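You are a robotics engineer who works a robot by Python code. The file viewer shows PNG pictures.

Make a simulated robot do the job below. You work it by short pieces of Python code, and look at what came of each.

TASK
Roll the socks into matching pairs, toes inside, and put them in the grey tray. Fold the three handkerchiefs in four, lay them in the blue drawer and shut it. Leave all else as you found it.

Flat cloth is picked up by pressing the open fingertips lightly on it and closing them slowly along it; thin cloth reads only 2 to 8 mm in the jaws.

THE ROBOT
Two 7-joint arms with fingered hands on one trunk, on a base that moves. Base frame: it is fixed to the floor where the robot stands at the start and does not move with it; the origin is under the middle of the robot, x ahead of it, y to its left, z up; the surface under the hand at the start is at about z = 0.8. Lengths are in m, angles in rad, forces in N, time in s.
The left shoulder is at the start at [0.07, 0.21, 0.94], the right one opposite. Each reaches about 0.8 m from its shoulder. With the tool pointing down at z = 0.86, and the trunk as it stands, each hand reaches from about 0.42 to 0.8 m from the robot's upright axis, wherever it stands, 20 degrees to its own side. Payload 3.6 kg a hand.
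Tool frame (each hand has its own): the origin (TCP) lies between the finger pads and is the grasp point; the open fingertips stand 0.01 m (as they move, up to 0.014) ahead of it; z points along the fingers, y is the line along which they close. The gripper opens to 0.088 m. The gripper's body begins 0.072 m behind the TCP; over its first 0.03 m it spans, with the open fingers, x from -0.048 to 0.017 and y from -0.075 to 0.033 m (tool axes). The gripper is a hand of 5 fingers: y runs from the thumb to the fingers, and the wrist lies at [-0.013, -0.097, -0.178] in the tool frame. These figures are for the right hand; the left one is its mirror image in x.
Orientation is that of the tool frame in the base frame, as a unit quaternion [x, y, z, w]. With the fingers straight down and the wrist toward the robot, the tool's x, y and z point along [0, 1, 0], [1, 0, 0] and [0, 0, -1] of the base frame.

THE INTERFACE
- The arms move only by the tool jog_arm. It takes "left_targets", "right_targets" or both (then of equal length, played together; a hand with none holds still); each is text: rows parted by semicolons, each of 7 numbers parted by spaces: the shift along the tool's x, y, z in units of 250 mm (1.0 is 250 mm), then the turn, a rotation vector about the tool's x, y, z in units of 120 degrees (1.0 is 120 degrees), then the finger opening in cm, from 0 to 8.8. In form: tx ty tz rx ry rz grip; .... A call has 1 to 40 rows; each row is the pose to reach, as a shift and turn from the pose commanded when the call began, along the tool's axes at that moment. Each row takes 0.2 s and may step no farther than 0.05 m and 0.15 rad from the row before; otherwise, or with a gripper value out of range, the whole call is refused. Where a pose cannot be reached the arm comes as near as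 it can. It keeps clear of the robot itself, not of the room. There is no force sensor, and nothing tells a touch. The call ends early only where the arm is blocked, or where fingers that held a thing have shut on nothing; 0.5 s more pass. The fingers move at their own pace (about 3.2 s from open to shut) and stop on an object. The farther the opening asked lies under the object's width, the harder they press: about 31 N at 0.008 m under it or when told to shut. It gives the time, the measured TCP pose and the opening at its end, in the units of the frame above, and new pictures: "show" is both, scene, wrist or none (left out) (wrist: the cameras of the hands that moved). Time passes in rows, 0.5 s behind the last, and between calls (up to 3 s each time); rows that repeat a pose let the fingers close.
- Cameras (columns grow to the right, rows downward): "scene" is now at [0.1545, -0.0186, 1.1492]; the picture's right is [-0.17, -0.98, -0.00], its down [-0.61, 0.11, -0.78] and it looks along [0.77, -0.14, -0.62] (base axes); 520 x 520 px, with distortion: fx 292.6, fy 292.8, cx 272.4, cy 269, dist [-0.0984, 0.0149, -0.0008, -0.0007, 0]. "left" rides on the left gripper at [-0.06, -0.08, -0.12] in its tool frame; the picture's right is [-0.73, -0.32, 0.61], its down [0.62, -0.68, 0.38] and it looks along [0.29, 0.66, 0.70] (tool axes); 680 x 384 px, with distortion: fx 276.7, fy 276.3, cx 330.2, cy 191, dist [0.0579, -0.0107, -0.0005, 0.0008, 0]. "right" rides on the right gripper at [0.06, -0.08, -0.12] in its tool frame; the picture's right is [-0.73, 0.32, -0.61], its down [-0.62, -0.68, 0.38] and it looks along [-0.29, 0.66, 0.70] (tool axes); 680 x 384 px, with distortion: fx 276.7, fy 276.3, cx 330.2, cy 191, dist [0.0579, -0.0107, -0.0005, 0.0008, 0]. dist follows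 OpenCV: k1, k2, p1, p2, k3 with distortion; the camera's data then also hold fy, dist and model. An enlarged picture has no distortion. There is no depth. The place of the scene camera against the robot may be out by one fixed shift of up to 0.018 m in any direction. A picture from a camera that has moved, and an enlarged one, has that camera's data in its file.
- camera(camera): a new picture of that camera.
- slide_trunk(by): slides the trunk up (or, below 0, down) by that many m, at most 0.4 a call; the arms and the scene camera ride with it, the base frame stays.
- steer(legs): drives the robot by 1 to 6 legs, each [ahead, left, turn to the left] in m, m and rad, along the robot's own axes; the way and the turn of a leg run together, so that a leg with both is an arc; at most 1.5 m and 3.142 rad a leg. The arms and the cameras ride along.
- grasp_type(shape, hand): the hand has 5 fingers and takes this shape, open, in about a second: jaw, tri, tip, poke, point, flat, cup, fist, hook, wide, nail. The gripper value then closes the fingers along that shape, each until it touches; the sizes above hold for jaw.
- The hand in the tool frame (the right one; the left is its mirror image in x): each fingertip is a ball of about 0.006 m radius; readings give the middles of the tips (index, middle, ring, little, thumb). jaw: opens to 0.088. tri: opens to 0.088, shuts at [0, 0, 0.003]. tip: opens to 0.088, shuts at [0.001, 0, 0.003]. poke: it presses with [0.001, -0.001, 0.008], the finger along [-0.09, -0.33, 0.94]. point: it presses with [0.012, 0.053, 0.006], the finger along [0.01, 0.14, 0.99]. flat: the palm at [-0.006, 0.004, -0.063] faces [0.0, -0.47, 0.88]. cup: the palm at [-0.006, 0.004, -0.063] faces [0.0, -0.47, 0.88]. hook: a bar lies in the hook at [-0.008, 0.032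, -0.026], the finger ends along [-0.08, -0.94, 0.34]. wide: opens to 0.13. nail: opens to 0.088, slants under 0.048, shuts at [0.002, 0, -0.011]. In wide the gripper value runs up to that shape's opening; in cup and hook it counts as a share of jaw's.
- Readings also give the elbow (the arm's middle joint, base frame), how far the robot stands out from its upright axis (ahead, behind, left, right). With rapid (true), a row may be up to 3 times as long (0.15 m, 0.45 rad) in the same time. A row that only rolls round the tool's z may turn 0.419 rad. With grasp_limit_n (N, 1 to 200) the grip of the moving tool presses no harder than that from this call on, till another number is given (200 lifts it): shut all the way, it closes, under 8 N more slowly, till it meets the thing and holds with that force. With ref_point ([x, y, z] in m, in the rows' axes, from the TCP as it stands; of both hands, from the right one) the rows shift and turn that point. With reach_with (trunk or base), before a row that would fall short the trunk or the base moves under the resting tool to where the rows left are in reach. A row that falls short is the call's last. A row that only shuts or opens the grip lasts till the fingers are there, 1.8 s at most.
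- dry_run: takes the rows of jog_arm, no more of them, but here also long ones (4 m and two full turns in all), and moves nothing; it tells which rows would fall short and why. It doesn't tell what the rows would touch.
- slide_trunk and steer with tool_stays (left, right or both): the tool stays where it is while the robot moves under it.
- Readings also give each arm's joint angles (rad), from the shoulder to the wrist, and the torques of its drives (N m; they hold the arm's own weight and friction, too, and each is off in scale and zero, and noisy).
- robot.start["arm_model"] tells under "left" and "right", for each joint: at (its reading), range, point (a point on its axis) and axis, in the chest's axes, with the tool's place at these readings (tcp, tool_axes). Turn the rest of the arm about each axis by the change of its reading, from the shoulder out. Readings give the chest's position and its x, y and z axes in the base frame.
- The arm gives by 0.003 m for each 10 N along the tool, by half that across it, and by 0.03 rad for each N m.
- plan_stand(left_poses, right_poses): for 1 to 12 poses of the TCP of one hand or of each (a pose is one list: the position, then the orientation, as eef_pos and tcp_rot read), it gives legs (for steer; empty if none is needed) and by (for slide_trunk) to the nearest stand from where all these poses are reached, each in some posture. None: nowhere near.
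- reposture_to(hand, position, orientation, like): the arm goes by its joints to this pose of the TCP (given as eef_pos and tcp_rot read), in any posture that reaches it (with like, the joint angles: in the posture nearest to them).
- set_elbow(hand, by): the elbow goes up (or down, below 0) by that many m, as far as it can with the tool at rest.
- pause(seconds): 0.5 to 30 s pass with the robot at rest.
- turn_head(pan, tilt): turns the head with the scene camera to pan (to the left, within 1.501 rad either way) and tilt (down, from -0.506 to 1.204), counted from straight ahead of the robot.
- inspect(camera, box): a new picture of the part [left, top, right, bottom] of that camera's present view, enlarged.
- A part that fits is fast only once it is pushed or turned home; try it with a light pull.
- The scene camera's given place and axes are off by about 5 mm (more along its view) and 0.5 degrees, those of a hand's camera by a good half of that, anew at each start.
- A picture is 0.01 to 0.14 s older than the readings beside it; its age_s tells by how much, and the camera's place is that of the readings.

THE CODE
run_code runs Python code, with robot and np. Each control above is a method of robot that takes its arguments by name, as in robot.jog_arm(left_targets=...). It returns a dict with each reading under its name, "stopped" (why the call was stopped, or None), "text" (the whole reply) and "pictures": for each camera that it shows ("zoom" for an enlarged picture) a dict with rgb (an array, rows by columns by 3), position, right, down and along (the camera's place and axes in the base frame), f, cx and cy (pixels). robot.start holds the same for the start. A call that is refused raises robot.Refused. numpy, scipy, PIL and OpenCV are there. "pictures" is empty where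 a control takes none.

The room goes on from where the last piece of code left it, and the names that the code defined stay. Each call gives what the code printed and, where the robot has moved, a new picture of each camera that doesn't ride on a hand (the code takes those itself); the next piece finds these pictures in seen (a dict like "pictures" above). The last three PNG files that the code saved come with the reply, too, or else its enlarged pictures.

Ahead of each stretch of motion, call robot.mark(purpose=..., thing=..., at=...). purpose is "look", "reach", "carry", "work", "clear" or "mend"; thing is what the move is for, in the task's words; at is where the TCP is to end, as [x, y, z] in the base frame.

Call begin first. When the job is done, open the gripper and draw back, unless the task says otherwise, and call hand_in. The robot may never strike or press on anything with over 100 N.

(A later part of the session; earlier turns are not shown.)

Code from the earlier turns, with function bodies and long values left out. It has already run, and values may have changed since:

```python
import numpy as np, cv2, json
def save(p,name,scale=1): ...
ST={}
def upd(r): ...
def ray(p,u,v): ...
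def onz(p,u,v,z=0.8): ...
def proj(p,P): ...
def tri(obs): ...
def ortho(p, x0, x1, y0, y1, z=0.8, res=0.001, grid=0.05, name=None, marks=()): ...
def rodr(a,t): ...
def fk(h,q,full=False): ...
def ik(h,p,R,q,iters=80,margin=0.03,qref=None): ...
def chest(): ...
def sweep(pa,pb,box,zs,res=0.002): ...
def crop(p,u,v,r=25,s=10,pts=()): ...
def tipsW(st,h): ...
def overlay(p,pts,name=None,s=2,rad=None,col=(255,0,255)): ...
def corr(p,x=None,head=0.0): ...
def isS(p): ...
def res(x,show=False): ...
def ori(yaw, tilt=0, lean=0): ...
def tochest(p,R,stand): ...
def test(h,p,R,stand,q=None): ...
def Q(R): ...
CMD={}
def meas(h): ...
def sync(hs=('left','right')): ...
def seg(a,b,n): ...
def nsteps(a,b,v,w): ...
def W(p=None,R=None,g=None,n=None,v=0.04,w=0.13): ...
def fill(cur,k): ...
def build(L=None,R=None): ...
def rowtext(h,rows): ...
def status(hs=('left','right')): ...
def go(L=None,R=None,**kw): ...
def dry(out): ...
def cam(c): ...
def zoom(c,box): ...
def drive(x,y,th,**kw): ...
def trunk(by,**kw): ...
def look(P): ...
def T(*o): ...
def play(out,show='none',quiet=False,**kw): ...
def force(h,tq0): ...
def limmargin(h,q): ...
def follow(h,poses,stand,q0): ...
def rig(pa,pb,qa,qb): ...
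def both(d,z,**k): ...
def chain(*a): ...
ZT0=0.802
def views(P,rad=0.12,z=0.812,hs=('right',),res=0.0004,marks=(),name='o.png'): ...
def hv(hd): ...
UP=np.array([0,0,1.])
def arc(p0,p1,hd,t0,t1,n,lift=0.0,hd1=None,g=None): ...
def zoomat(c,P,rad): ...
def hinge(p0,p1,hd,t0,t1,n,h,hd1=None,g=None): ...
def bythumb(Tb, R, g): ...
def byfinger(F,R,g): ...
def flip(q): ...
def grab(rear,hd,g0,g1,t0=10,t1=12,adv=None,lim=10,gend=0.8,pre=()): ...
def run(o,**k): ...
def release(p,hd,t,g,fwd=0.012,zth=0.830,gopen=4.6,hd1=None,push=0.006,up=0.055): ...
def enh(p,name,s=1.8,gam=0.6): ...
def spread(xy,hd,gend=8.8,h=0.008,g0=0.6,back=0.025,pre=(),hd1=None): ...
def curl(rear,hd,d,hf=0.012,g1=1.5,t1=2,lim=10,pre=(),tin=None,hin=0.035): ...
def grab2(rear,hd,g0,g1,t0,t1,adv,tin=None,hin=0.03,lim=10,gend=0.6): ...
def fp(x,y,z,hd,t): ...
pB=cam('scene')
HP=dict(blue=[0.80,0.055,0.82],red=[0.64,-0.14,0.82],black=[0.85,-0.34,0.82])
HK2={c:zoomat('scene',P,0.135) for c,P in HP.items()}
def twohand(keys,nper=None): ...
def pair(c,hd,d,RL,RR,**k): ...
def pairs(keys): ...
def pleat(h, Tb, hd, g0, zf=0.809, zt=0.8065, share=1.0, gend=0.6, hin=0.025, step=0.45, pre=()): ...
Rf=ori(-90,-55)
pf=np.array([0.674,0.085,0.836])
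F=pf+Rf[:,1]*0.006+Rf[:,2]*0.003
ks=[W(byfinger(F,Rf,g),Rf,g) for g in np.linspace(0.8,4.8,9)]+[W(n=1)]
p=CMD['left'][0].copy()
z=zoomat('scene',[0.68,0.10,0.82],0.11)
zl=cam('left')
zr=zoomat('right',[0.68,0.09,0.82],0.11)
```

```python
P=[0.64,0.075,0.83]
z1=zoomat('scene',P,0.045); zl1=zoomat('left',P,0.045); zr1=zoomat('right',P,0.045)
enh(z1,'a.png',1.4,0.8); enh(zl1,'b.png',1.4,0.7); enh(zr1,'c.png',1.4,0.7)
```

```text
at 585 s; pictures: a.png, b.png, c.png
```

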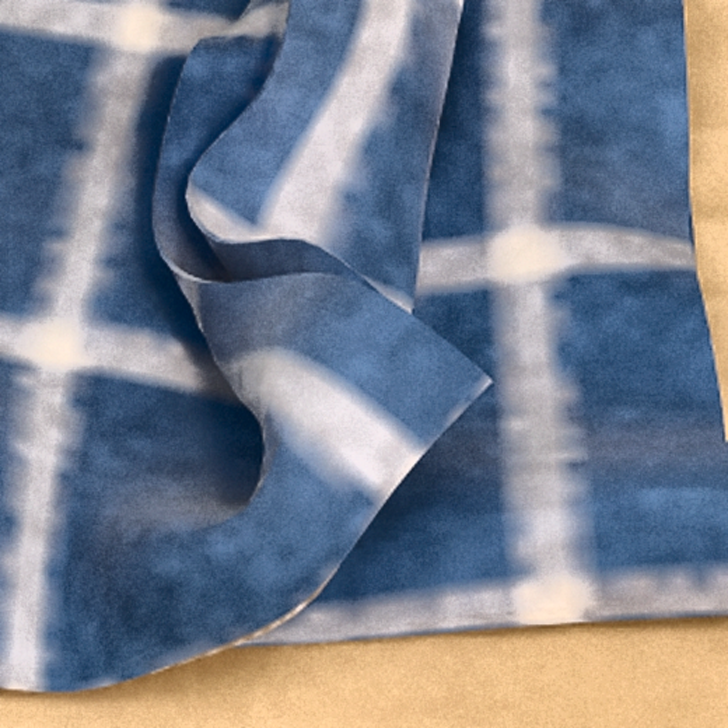

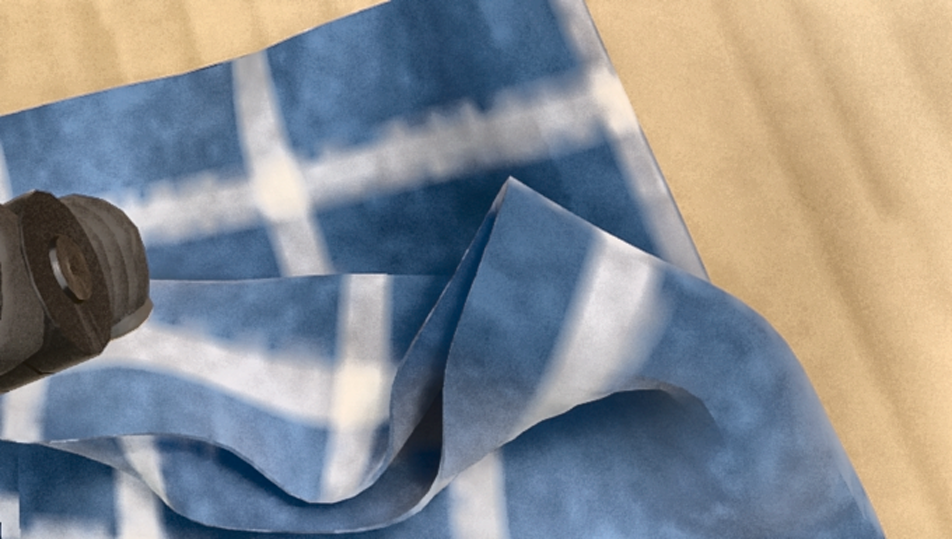

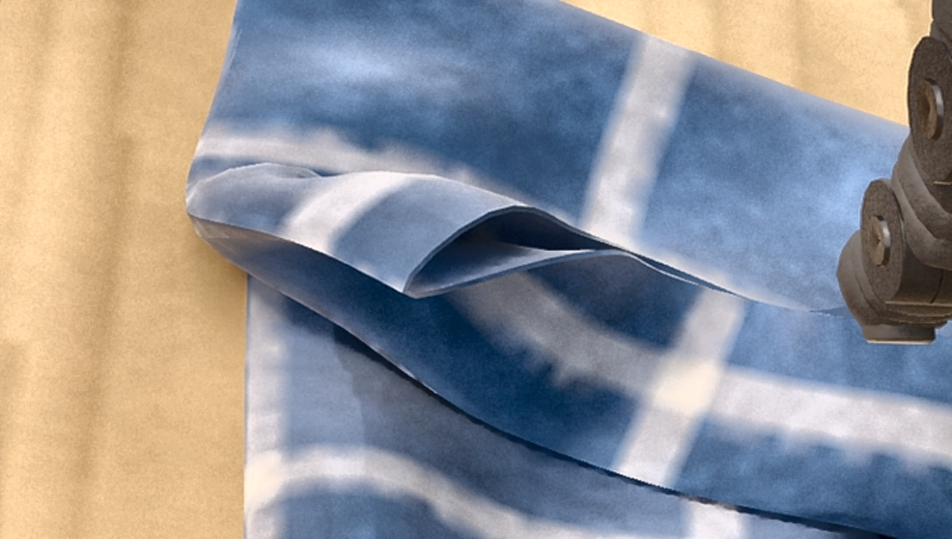

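```python
c0=T((z1,492,382,1.4),(zl1,511,178,1.4),(zr1,414,296,1.4))
c1=T((z1,405,478,1.4),(zl1,630,248,1.4),(zr1,303,242,1.4))
c2=T((z1,265,372,1.4),(zl1,555,408,1.4),(zr1,390,178,1.4))
print('crest at mid stripe'); T((z1,412,305,1.4),(zl1,365,276,1.4),(zr1,645,478,1.4))
```

```text
[0.6316 0.0624 0.8352] [2.2 2.3 1. ]
[0.6208 0.074  0.8313] [2.3 2.4 1.6]
[0.6344 0.0898 0.8338] [3.1 3.5 5.3]
crest at mid stripe
[0.6642 0.0693 0.8057] [3.3 2.8 2.2]
at 585 s; pictures: none, as the robot has not moved
```

```python
robot.mark(purpose='mend',thing='blue handkerchief, curled end',at=[0.632,0.077,0.833])
R1=ori(98,30); g=2.4
Ta=np.array([0.639,0.042,0.825]); Tb_=np.array([0.635,0.067,0.8245])
o=build(L=[W(np.array([0.70,0.15,0.93]),ori(-70,5),3.0,v=0.035),W(np.array([0.72,0.21,0.93]),ori(-60,5)),W()],
        R=[W(np.array([0.655,-0.04,0.925]),ori(80,20),g,v=0.035),W(bythumb(Ta+[0,-0.004,0.012],R1,g),R1,g,v=0.025),W(bythumb(Tb_,R1,g),v=0.009)])
run(o,show='wrist')
z1=zoomat('scene',P,0.07); zl1=zoomat('left',P,0.07); zr1=zoomat('right',P,0.05)
enh(z1,'a.png',1.4,0.8); enh(zl1,'b.png',1.4,0.7); enh(zr1,'c.png',1.4,0.7); print(tipsW(ST,'right').round(3))
```

```text
left p [0.7192 0.2117 0.931 ] err mm [-0.8  1.7  1. ] 0.4deg w 0.0292 q [ 1.64  0.9  -1.7   1.75  1.76 -0.77 -0.23] elb [0.466, 0.524, 1.122]
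right p [0.6317 0.0826 0.8357] err mm [-1.2  0.7  0.2] 0.2deg w 0.0229 q [ 1.19  0.66 -1.54  1.53  2.49 -0.82 -1.49] elb [0.459, -0.283, 1.014]
[[0.624 0.1   0.842]
 [0.638 0.101 0.842]
 [0.652 0.103 0.845]
 [0.665 0.1   0.855]
 [0.634 0.068 0.825]]
at 588 s; pictures: scene, a.png, b.png, c.png
```

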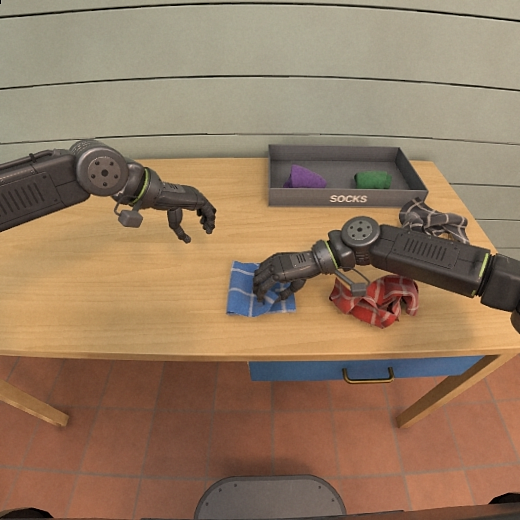

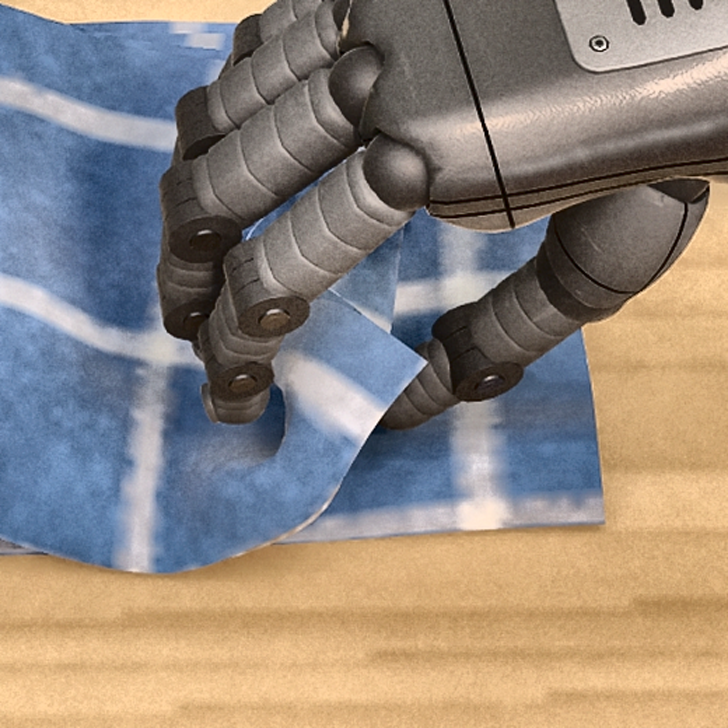

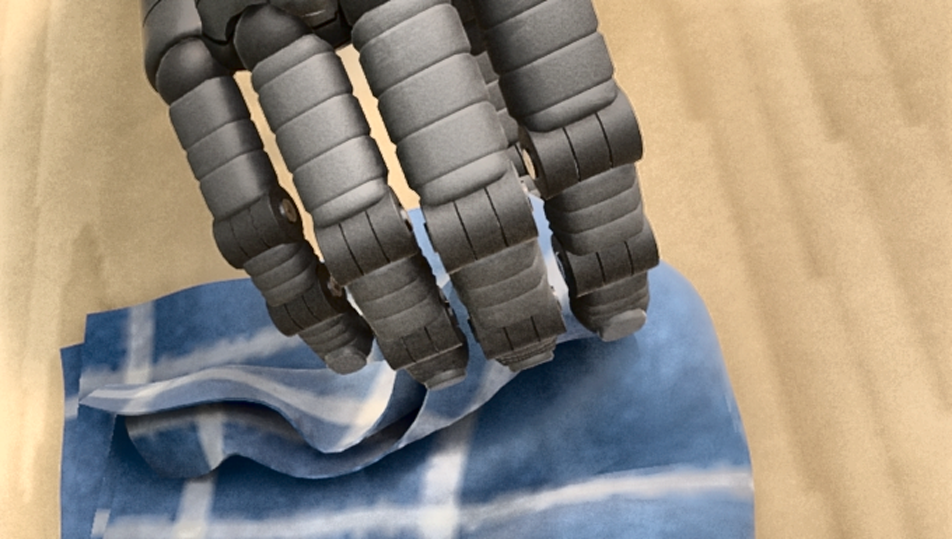

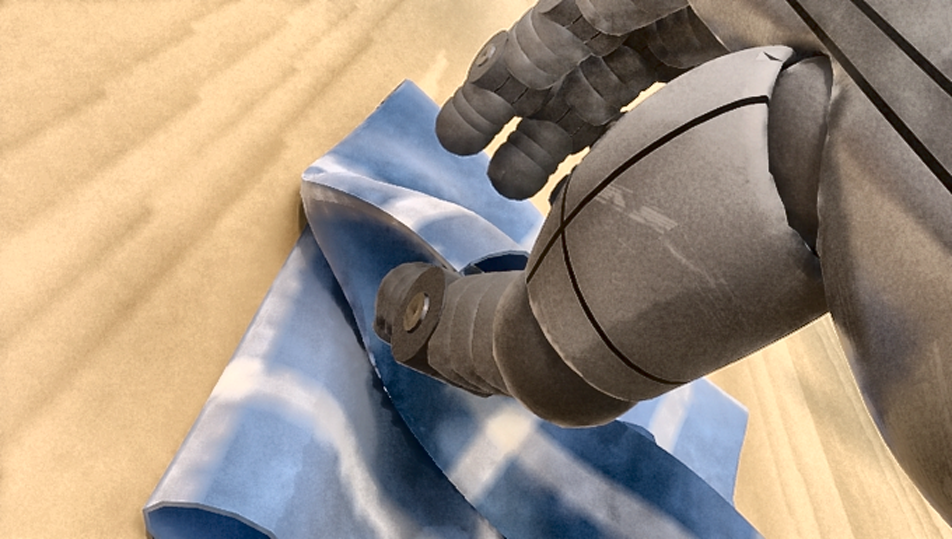

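```python
o=build(R=[W(np.array([0.632,0.0775,0.832]),ori(98,35),0.0,n=6),W(n=1),W(np.array([0.629,0.062,0.839]),ori(80,35),v=0.008,w=0.1),W(np.array([0.627,0.046,0.833]),ori(58,35),v=0.008,w=0.1)])
run(o,show='wrist',grasp_limit_n=10)
P=[0.68,0.08,0.82]
z1=zoomat('scene',P,0.11); zl1=zoomat('left',P,0.1); zr1=cam('right')
enh(z1,'a.png',1.6,0.8); enh(zl1,'b.png',1.4,0.7); enh(zr1,'c.png',1.4,0.7); print(tipsW(ST,'right').round(3))
```

```text
right p [0.6259 0.0455 0.8333] err mm [-1.1 -0.5  0.3] 0.1deg w 0.0 q [ 1.26  0.94 -1.84  2.03  2.34  0.14 -1.14] elb [0.404, -0.348, 1.041]
[[0.625 0.051 0.832]
 [0.637 0.044 0.831]
 [0.644 0.032 0.832]
 [0.653 0.021 0.842]
 [0.624 0.042 0.826]]
at 592 s; pictures: scene, a.png, b.png, c.png
```

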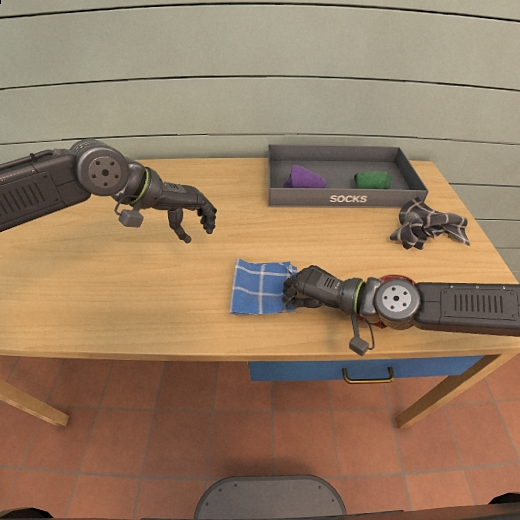

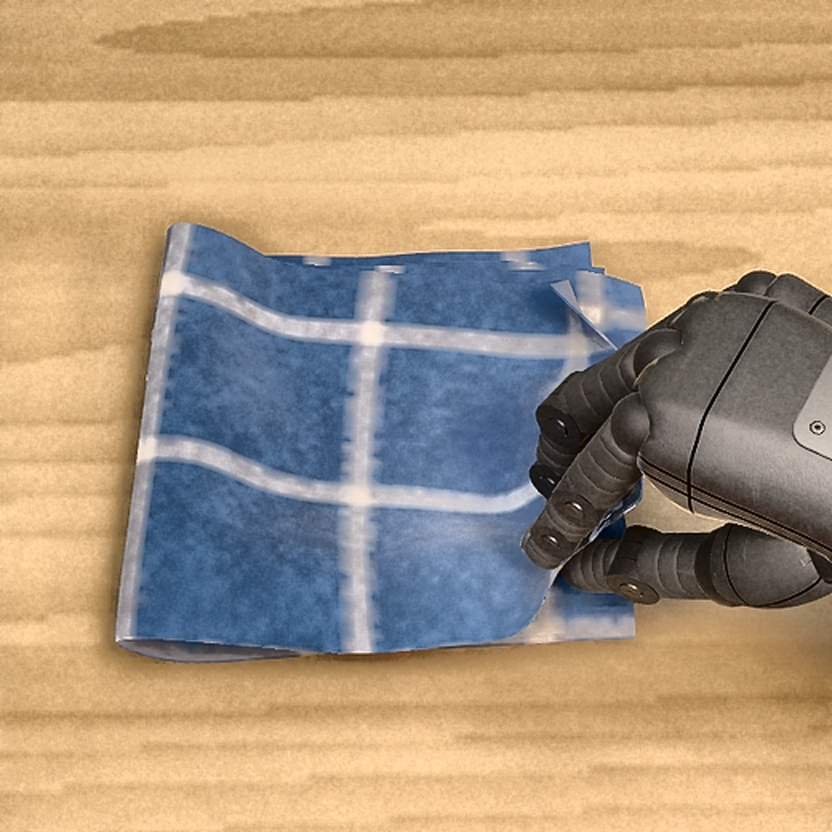

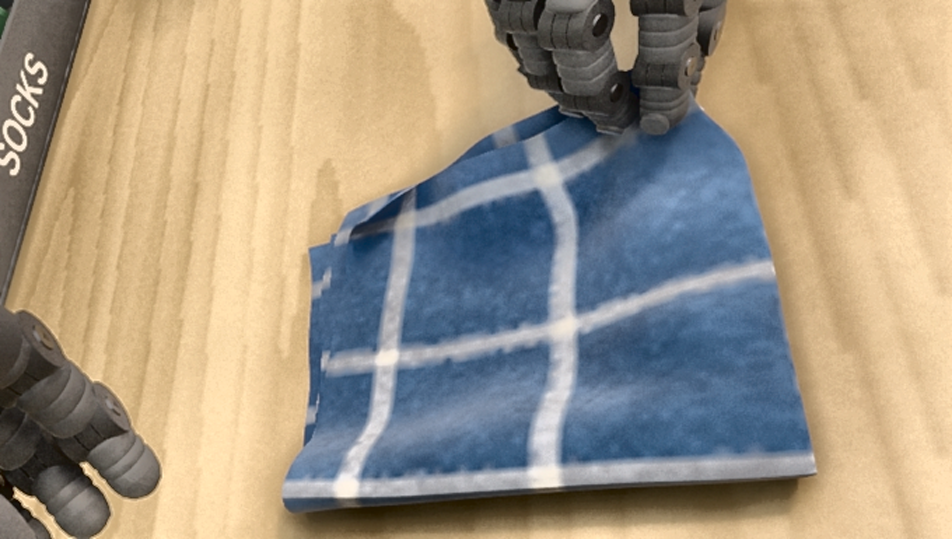

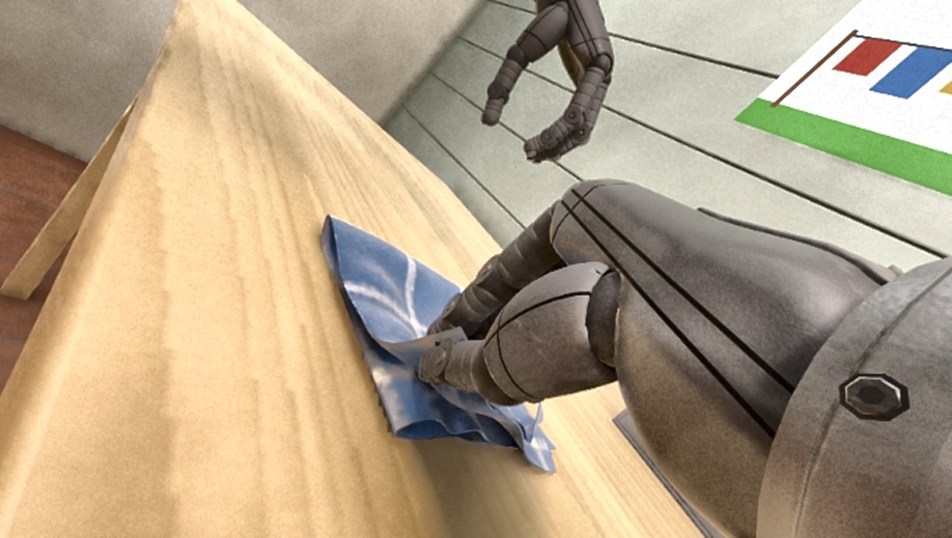

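```python
robot.mark(purpose='clear',thing='blue handkerchief',at=[0.62,0.0,0.90])
Rr=ori(65,35); p=np.array([0.628,0.054,0.831]); Tt=p-Rr[:,1]*0.0065+Rr[:,2]*0.002
ks=[W(p,Rr,v=0.006)]+[W(bythumb(Tt,Rr,g),Rr,g) for g in np.linspace(0.8,2.8,5)]
pe=ks[-1]['p']
ks+=[W(pe-0.038*hv(70)+0.003*UP,v=0.01),W(np.array([0.625,0.0,0.905]),ori(60,15),v=0.025)]
run(build(R=ks),show='wrist')
z1=zoomat('scene',P,0.11); zl1=zoomat('left',P,0.1); zr1=zoomat('right',P,0.1)
ortho(z1,0.58,0.80,-0.02,0.22,z=0.812,res=0.0003,grid=0.02,name='a.png'); enh(zl1,'b.png',1.4,0.7); enh(zr1,'c.png',1.4,0.7)
```

```text
right p [ 0.6236 -0.0011  0.9049] err mm [-1.4 -1.1 -0.1] 0.4deg w 0.0266 q [ 2.2   0.76 -2.56  2.12  2.31  0.01 -0.58] elb [0.42, -0.315, 1.228]
at 595 s; pictures: scene, a.png, b.png, c.png
```

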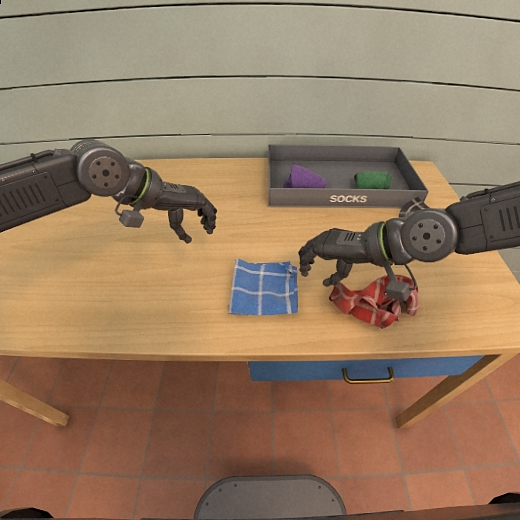

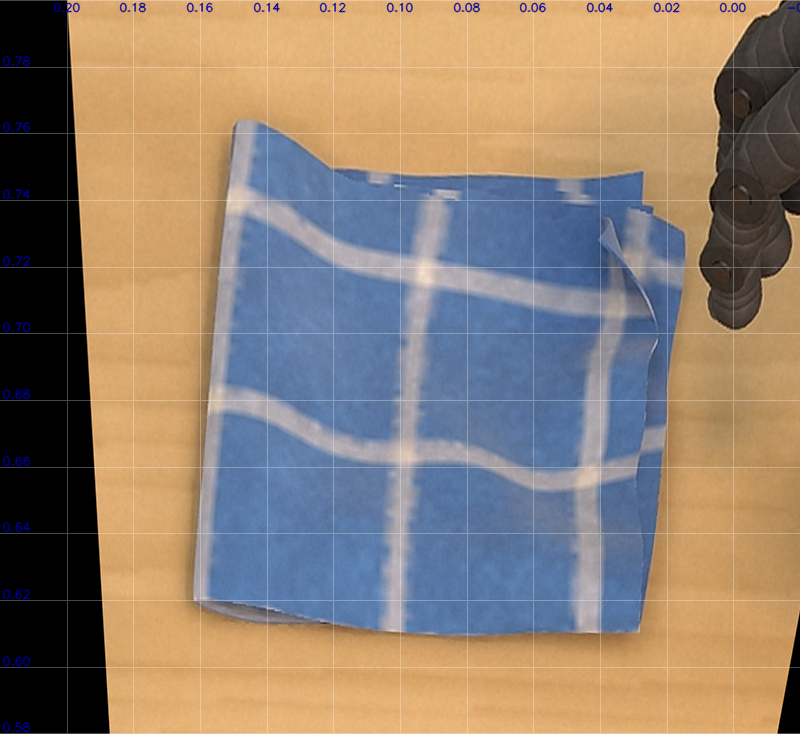

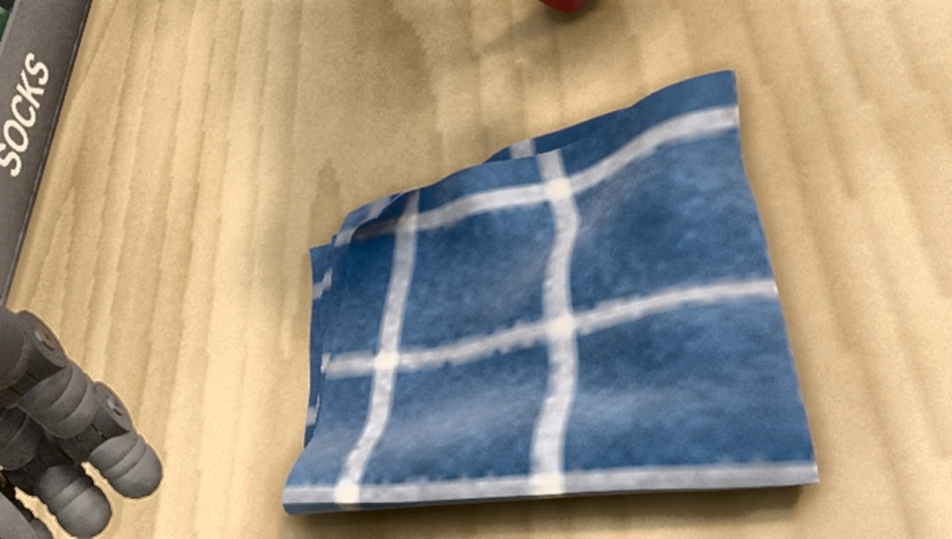

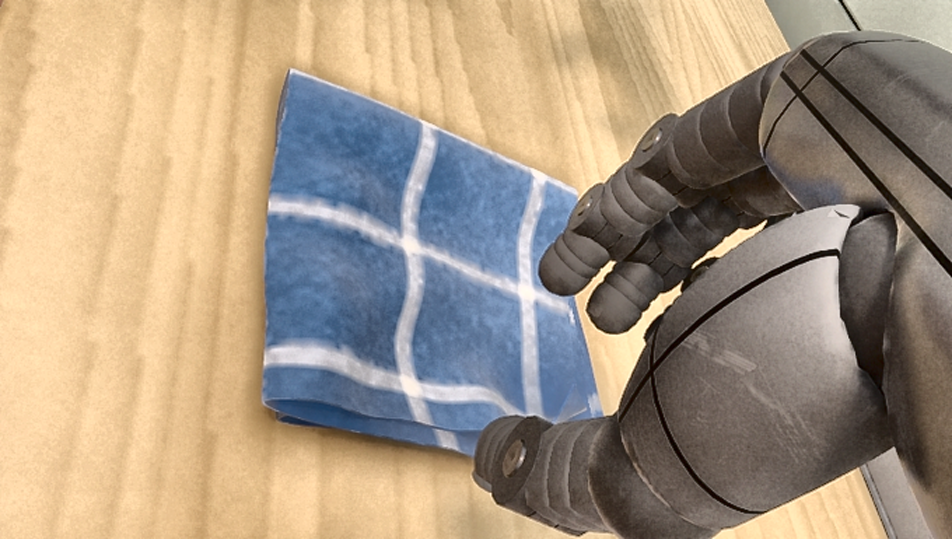

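```python
Pq=[0.72,0.03,0.82]
z1=zoomat('scene',Pq,0.04); zl1=zoomat('left',Pq,0.04)
enh(z1,'a.png',1.4,0.8); enh(zl1,'b.png',1.4,0.7)
```

```text
at 595 s; pictures: a.png, b.png
```

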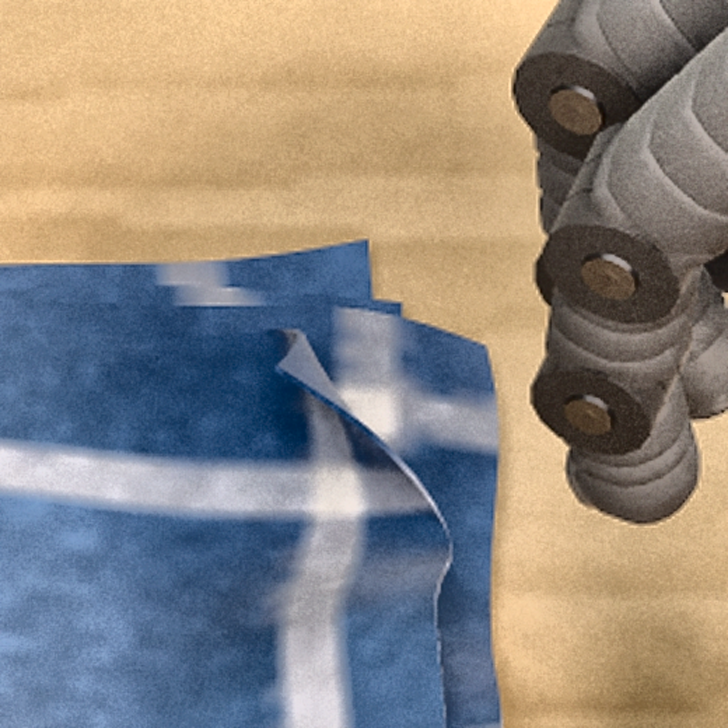

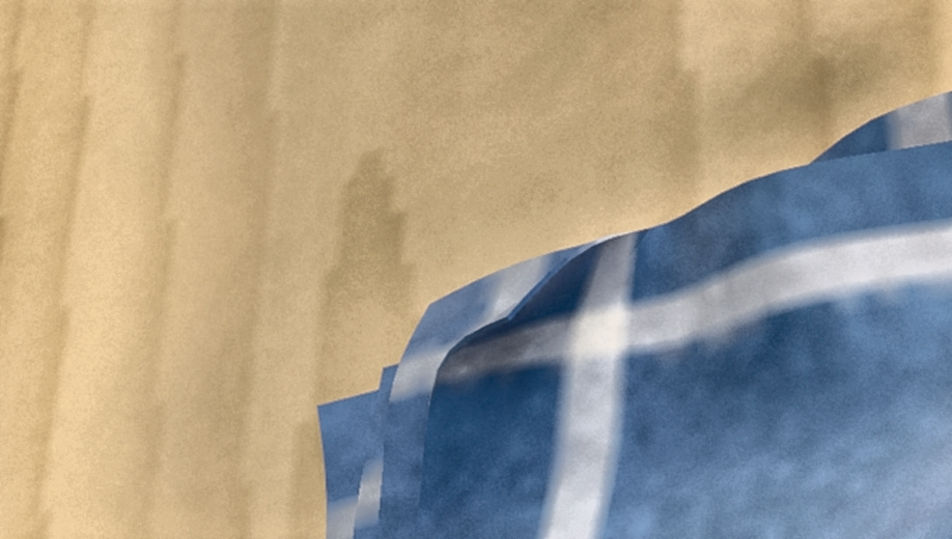

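```python
tp=T((z1,277,368,1.4),(zl1,512,318,1.4)); T((z1,335,490,1.4),(zl1,598,335,1.4)); T((z1,297,330,1.4),(zl1,445,360,1.4))
robot.mark(purpose='work',thing='blue handkerchief, smooth the corner',at=[0.727,0.022,0.816])
Rs_=ori(60,0,-10)
run(build(R=[W(np.array([0.69,0.05,0.87]),Rs_,0.6,v=0.025),W(np.array([0.704,0.052,0.828]),g=0.3,v=0.014),W(np.array([0.723,0.027,0.8245]),v=0.008),W(np.array([0.725,0.025,0.8155]),v=0.005),W(n=2),W(np.array([0.725,0.025,0.84]),v=0.01),W(np.array([0.72,-0.04,0.93]),ori(45,5),3.0,v=0.03)]),show='wrist')
z1=zoomat('scene',P,0.11); zl1=zoomat('left',P,0.1)
ortho(z1,0.58,0.80,-0.02,0.22,z=0.812,res=0.0003,grid=0.02,name='a.png'); enh(zoomat('right',[0.70,0.06,0.82],0.08),'c.png',1.4,0.7)
```

```text
[0.7155 0.0426 0.8241] [1.8 1.8]
[0.7101 0.0355 0.8079] [1.7 1.7]
[0.7281 0.0385 0.8166] [1.6 1.6]
right p [ 0.7187 -0.0408  0.9306] err mm [-1.3 -0.8  0.6] 0.1deg w 0.0311 q [ 1.78  0.85 -1.88  1.78  1.59 -0.66  0.13] elb [0.436, -0.328, 1.149]
at 602 s; pictures: scene, a.png, c.png
```

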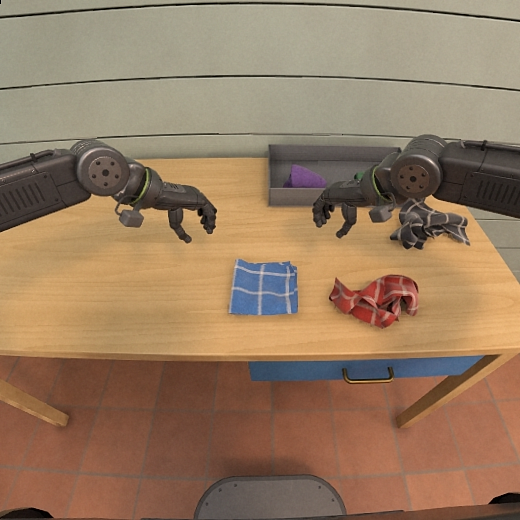

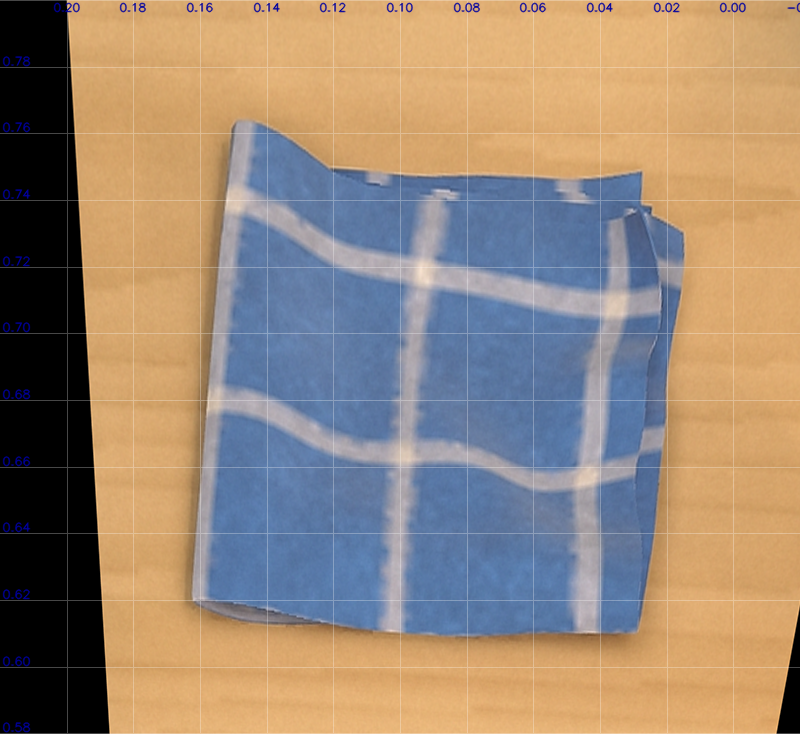

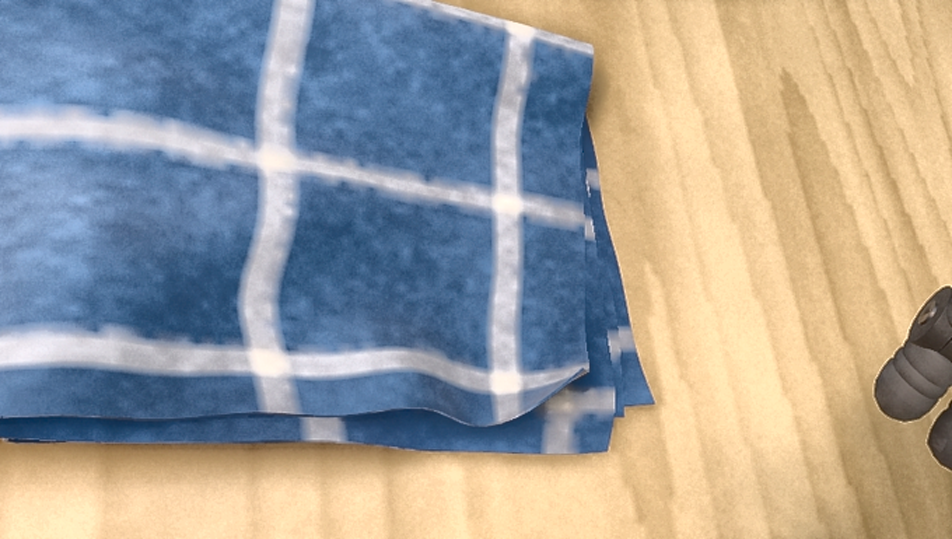

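```python
r=robot.camera(camera='scene'); print(r.get('t'))
status(); print(ST['robot x, y, heading'],ST['chest position'],ST['t'])
p=cam('scene'); save(p,'a.png',2)
for u,v in ((470,218),(500,262),(515,285)): print(onz(p,u,v,ZT0))
for u,v in ((735,480),(912,735),(1036,955)): print(onz(pB,u/2,v/2,ZT0))
```

```text
None
left p [0.7194 0.2104 0.9308] err mm [-0.6  0.4  0.8] 0.4deg w 0.0292 q [ 1.64  0.89 -1.7   1.75  1.76 -0.76 -0.22] elb [0.467, 0.524, 1.122]
right p [ 0.7187 -0.0408  0.9306] err mm [-1.3 -0.8  0.6] 0.1deg w 0.0311 q [ 1.78  0.85 -1.88  1.78  1.59 -0.66  0.13] elb [0.436, -0.328, 1.149]
[0.1682, 0.1034, -0.042] [0.1673, 0.1054, 1.1102] 601.8
[ 0.8907 -0.5052  0.802 ]
[ 0.7215 -0.4939  0.802 ]
[ 0.6494 -0.4888  0.802 ]
[ 1.2342 -0.5219  0.802 ]
[ 0.7101 -0.5089  0.802 ]
[ 0.4991 -0.4871  0.802 ]
at 602 s; pictures: a.png
```

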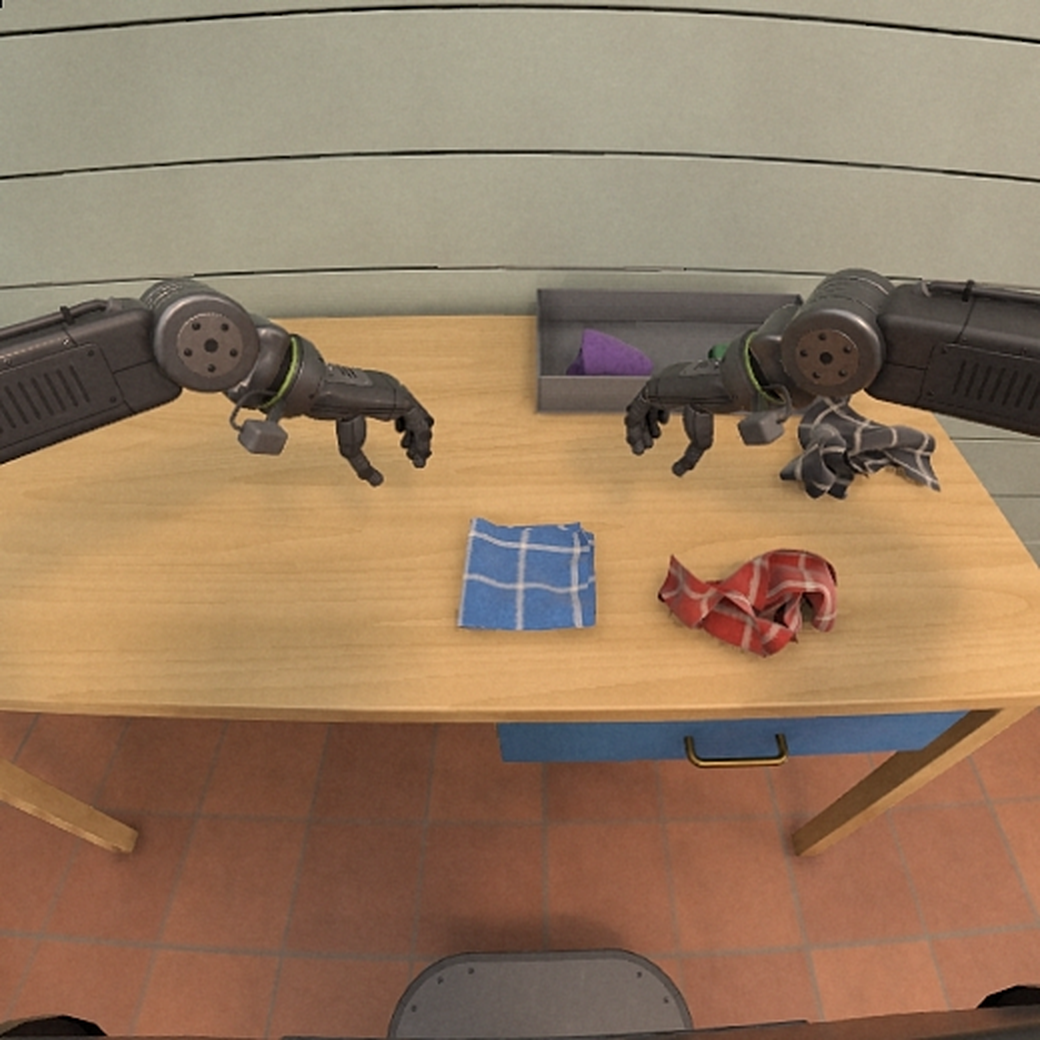

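```python
print('rack foot',onz(pB,953/2,766/2,0.0))
robot.mark(purpose='reach',thing='black handkerchief',at=[0.75,-0.47,0.93])
drive(0.205,-0.33,-0.045)
HP['black']=[0.85,-0.34,0.82]
zk=zoomat('scene',HP['black'],0.135); zkl=zoomat('left',HP['black'],0.13); zkr=zoomat('right',HP['black'],0.13)
enh(zk,'a.png',2.0,0.55); enh(zkl,'b.png',1.5,0.55); enh(zkr,'c.png',1.5,0.55)
HK4={'red':zoomat('scene',HP['red'],0.135)}
status()
```

```text
rack foot [ 1.0727 -1.2403  0.    ]
stand [0.2013, -0.3263, -0.047] None
left p [ 0.7551 -0.2249  0.9309] err mm [0. 0. 0.] 0.0deg w 0.0292 q [ 1.64  0.89 -1.7   1.75  1.75 -0.76 -0.22] elb [0.503, 0.089, 1.122]
right p [ 0.7546 -0.4759  0.9305] err mm [0. 0. 0.] 0.0deg w 0.0311 q [ 1.78  0.84 -1.88  1.78  1.59 -0.66  0.13] elb [0.472, -0.763, 1.149]
at 605 s; pictures: scene, a.png, b.png, c.png
```

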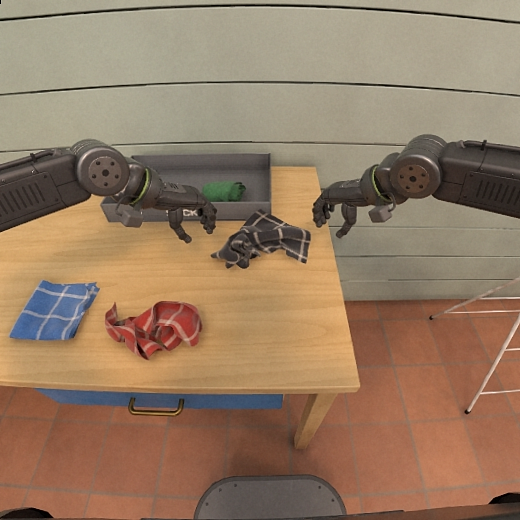

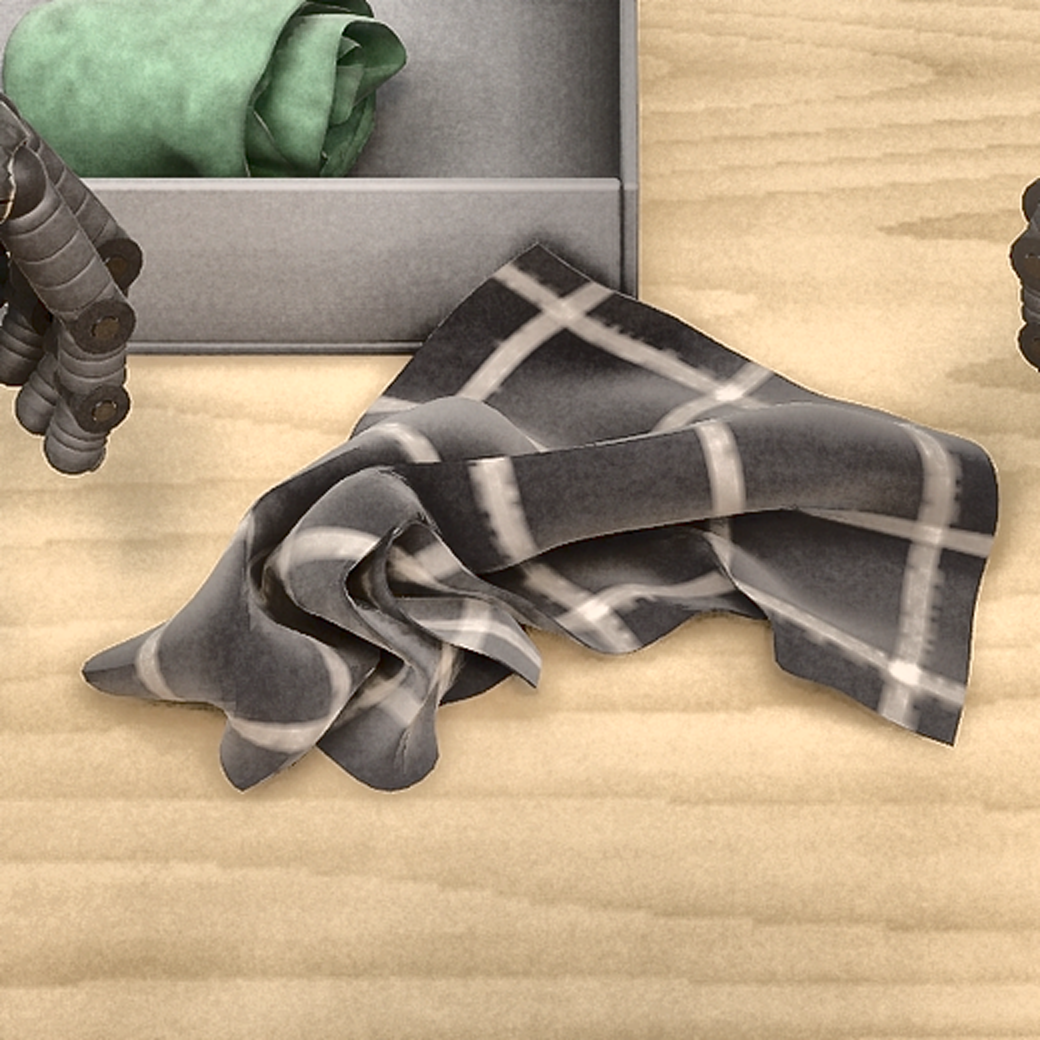

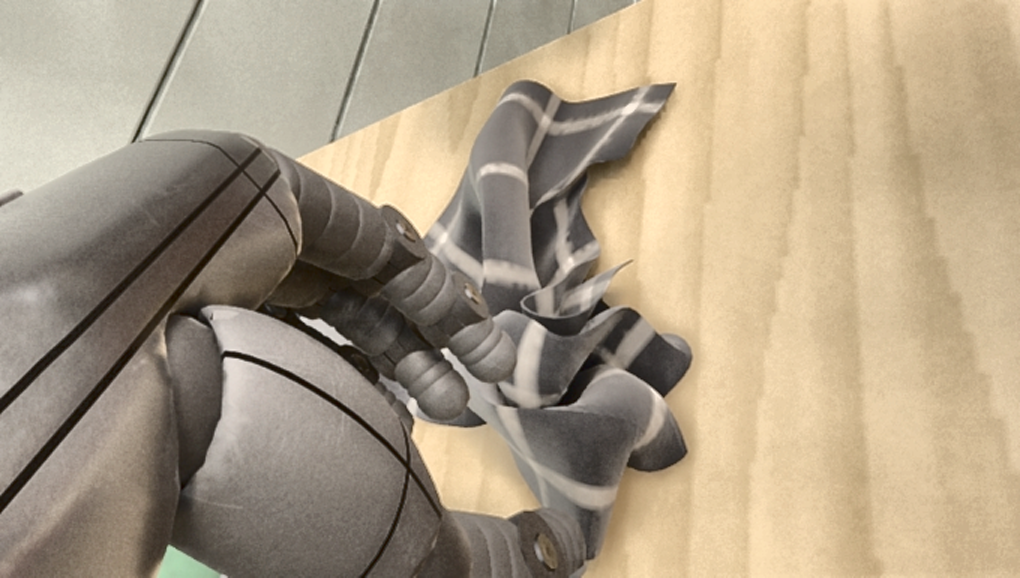

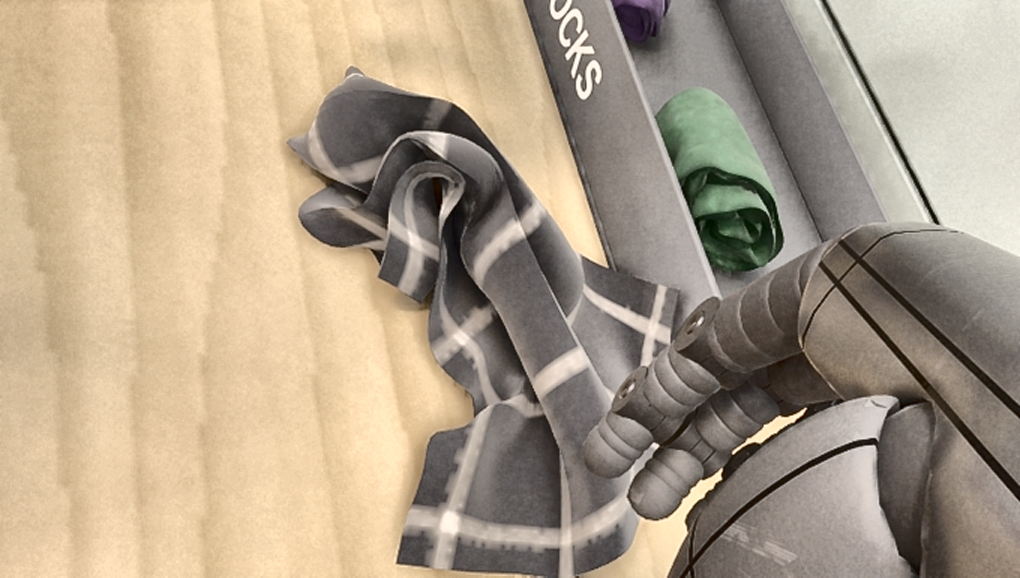

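```python
k2=HK2['black']
print('K3 tip'); K3=T((zk,535,688,2),(k2,595,683,2),(zkl,633,260,1.5),(zkr,420,303,1.5))
print('K3 cross'); T((zk,472,625,2),(k2,520,620,2),(zkl,580,295,1.5),(zkr,415,256,1.5))
print('K3 loop top'); T((zk,408,520,2),(k2,465,518,2),(zkl,522,303,1.5),(zkr,455,180,1.5))
print('K1 tip'); K1=T((zk,952,744,2),(k2,997,722,2),(zkl,676,84,1.5),(zkr,397,564,1.5))
print('K1 cross'); T((zk,903,672,2),(k2,922,647,2),(zkl,628,108,1.5),(zkr,450,524,1.5))
print('K1 edge kink'); T((zk,778,664,2),(k2,803,645,2),(zkl,628,155,1.5),(zkr,432,434,1.5))
print('K1 next cross'); T((zk,930,535,2),(k2,875,503,2),(zkl,545,125,1.5),(zkr,565,540,1.5))
zk3=zoomat('scene',K3+[0.01,0.015,0.01],0.045); zkl3=zoomat('left',K3+[0.01,0.015,0.01],0.045); zkr3=zoomat('right',K3+[0.01,0.015,0.01],0.045)
enh(zk3,'a.png',1.4,0.55); enh(zkl3,'b.png',1.4,0.55); enh(zkr3,'c.png',1.4,0.55)
```

```text
K3 tip
[ 0.8017 -0.3446  0.8103] [4.3 1.5 6.3 7.6]
K3 cross
[ 0.8116 -0.327   0.8209] [2.9 1.1 0.8 4.2]
K3 loop top
[ 0.8187 -0.311   0.8502] [2.9 1.4 0.6 4. ]
K1 tip
[ 0.7821 -0.4445  0.8003] [2.3 2.1 1.2 2.9]
K1 cross
[ 0.8033 -0.4348  0.8057] [2.  1.9 1.  3.1]
K1 edge kink
[ 0.8017 -0.4015  0.8113] [2.8 2.9 2.7 2.5]
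K1 next cross
[ 0.8541 -0.4491  0.8046] [2.2 1.2 0.7 3. ]
at 605 s; pictures: a.png, b.png, c.png
```

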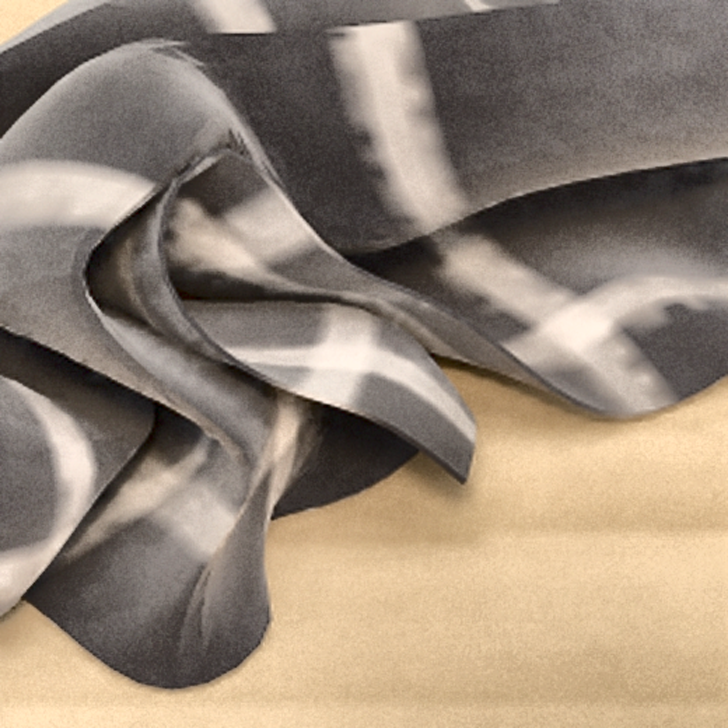

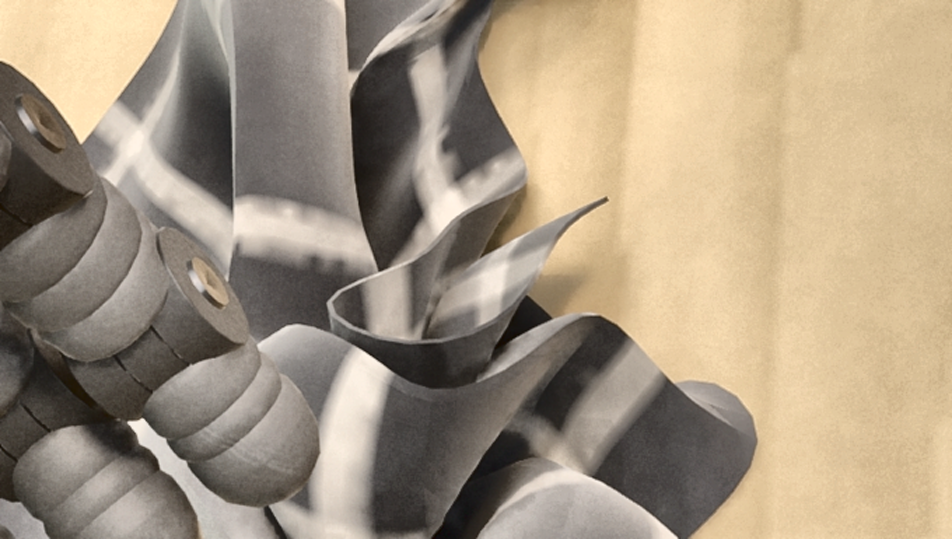

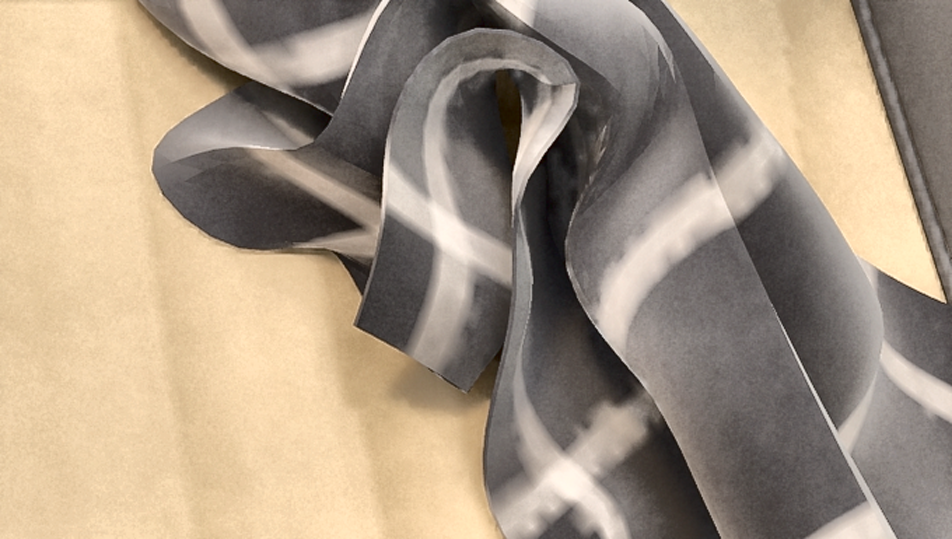

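```python
ps=views(np.array([0.80,-0.45,0.805]),0.09,0.803,hs=('right','left'),res=0.0003)
p=zoomat('scene',[0.68,-0.48,0.80],0.24); ortho(p,0.46,0.94,-0.56,-0.30,z=0.802,res=0.0005,grid=0.02,name='a.png');
```

```text
at 605 s; pictures: o.png, a.png
```

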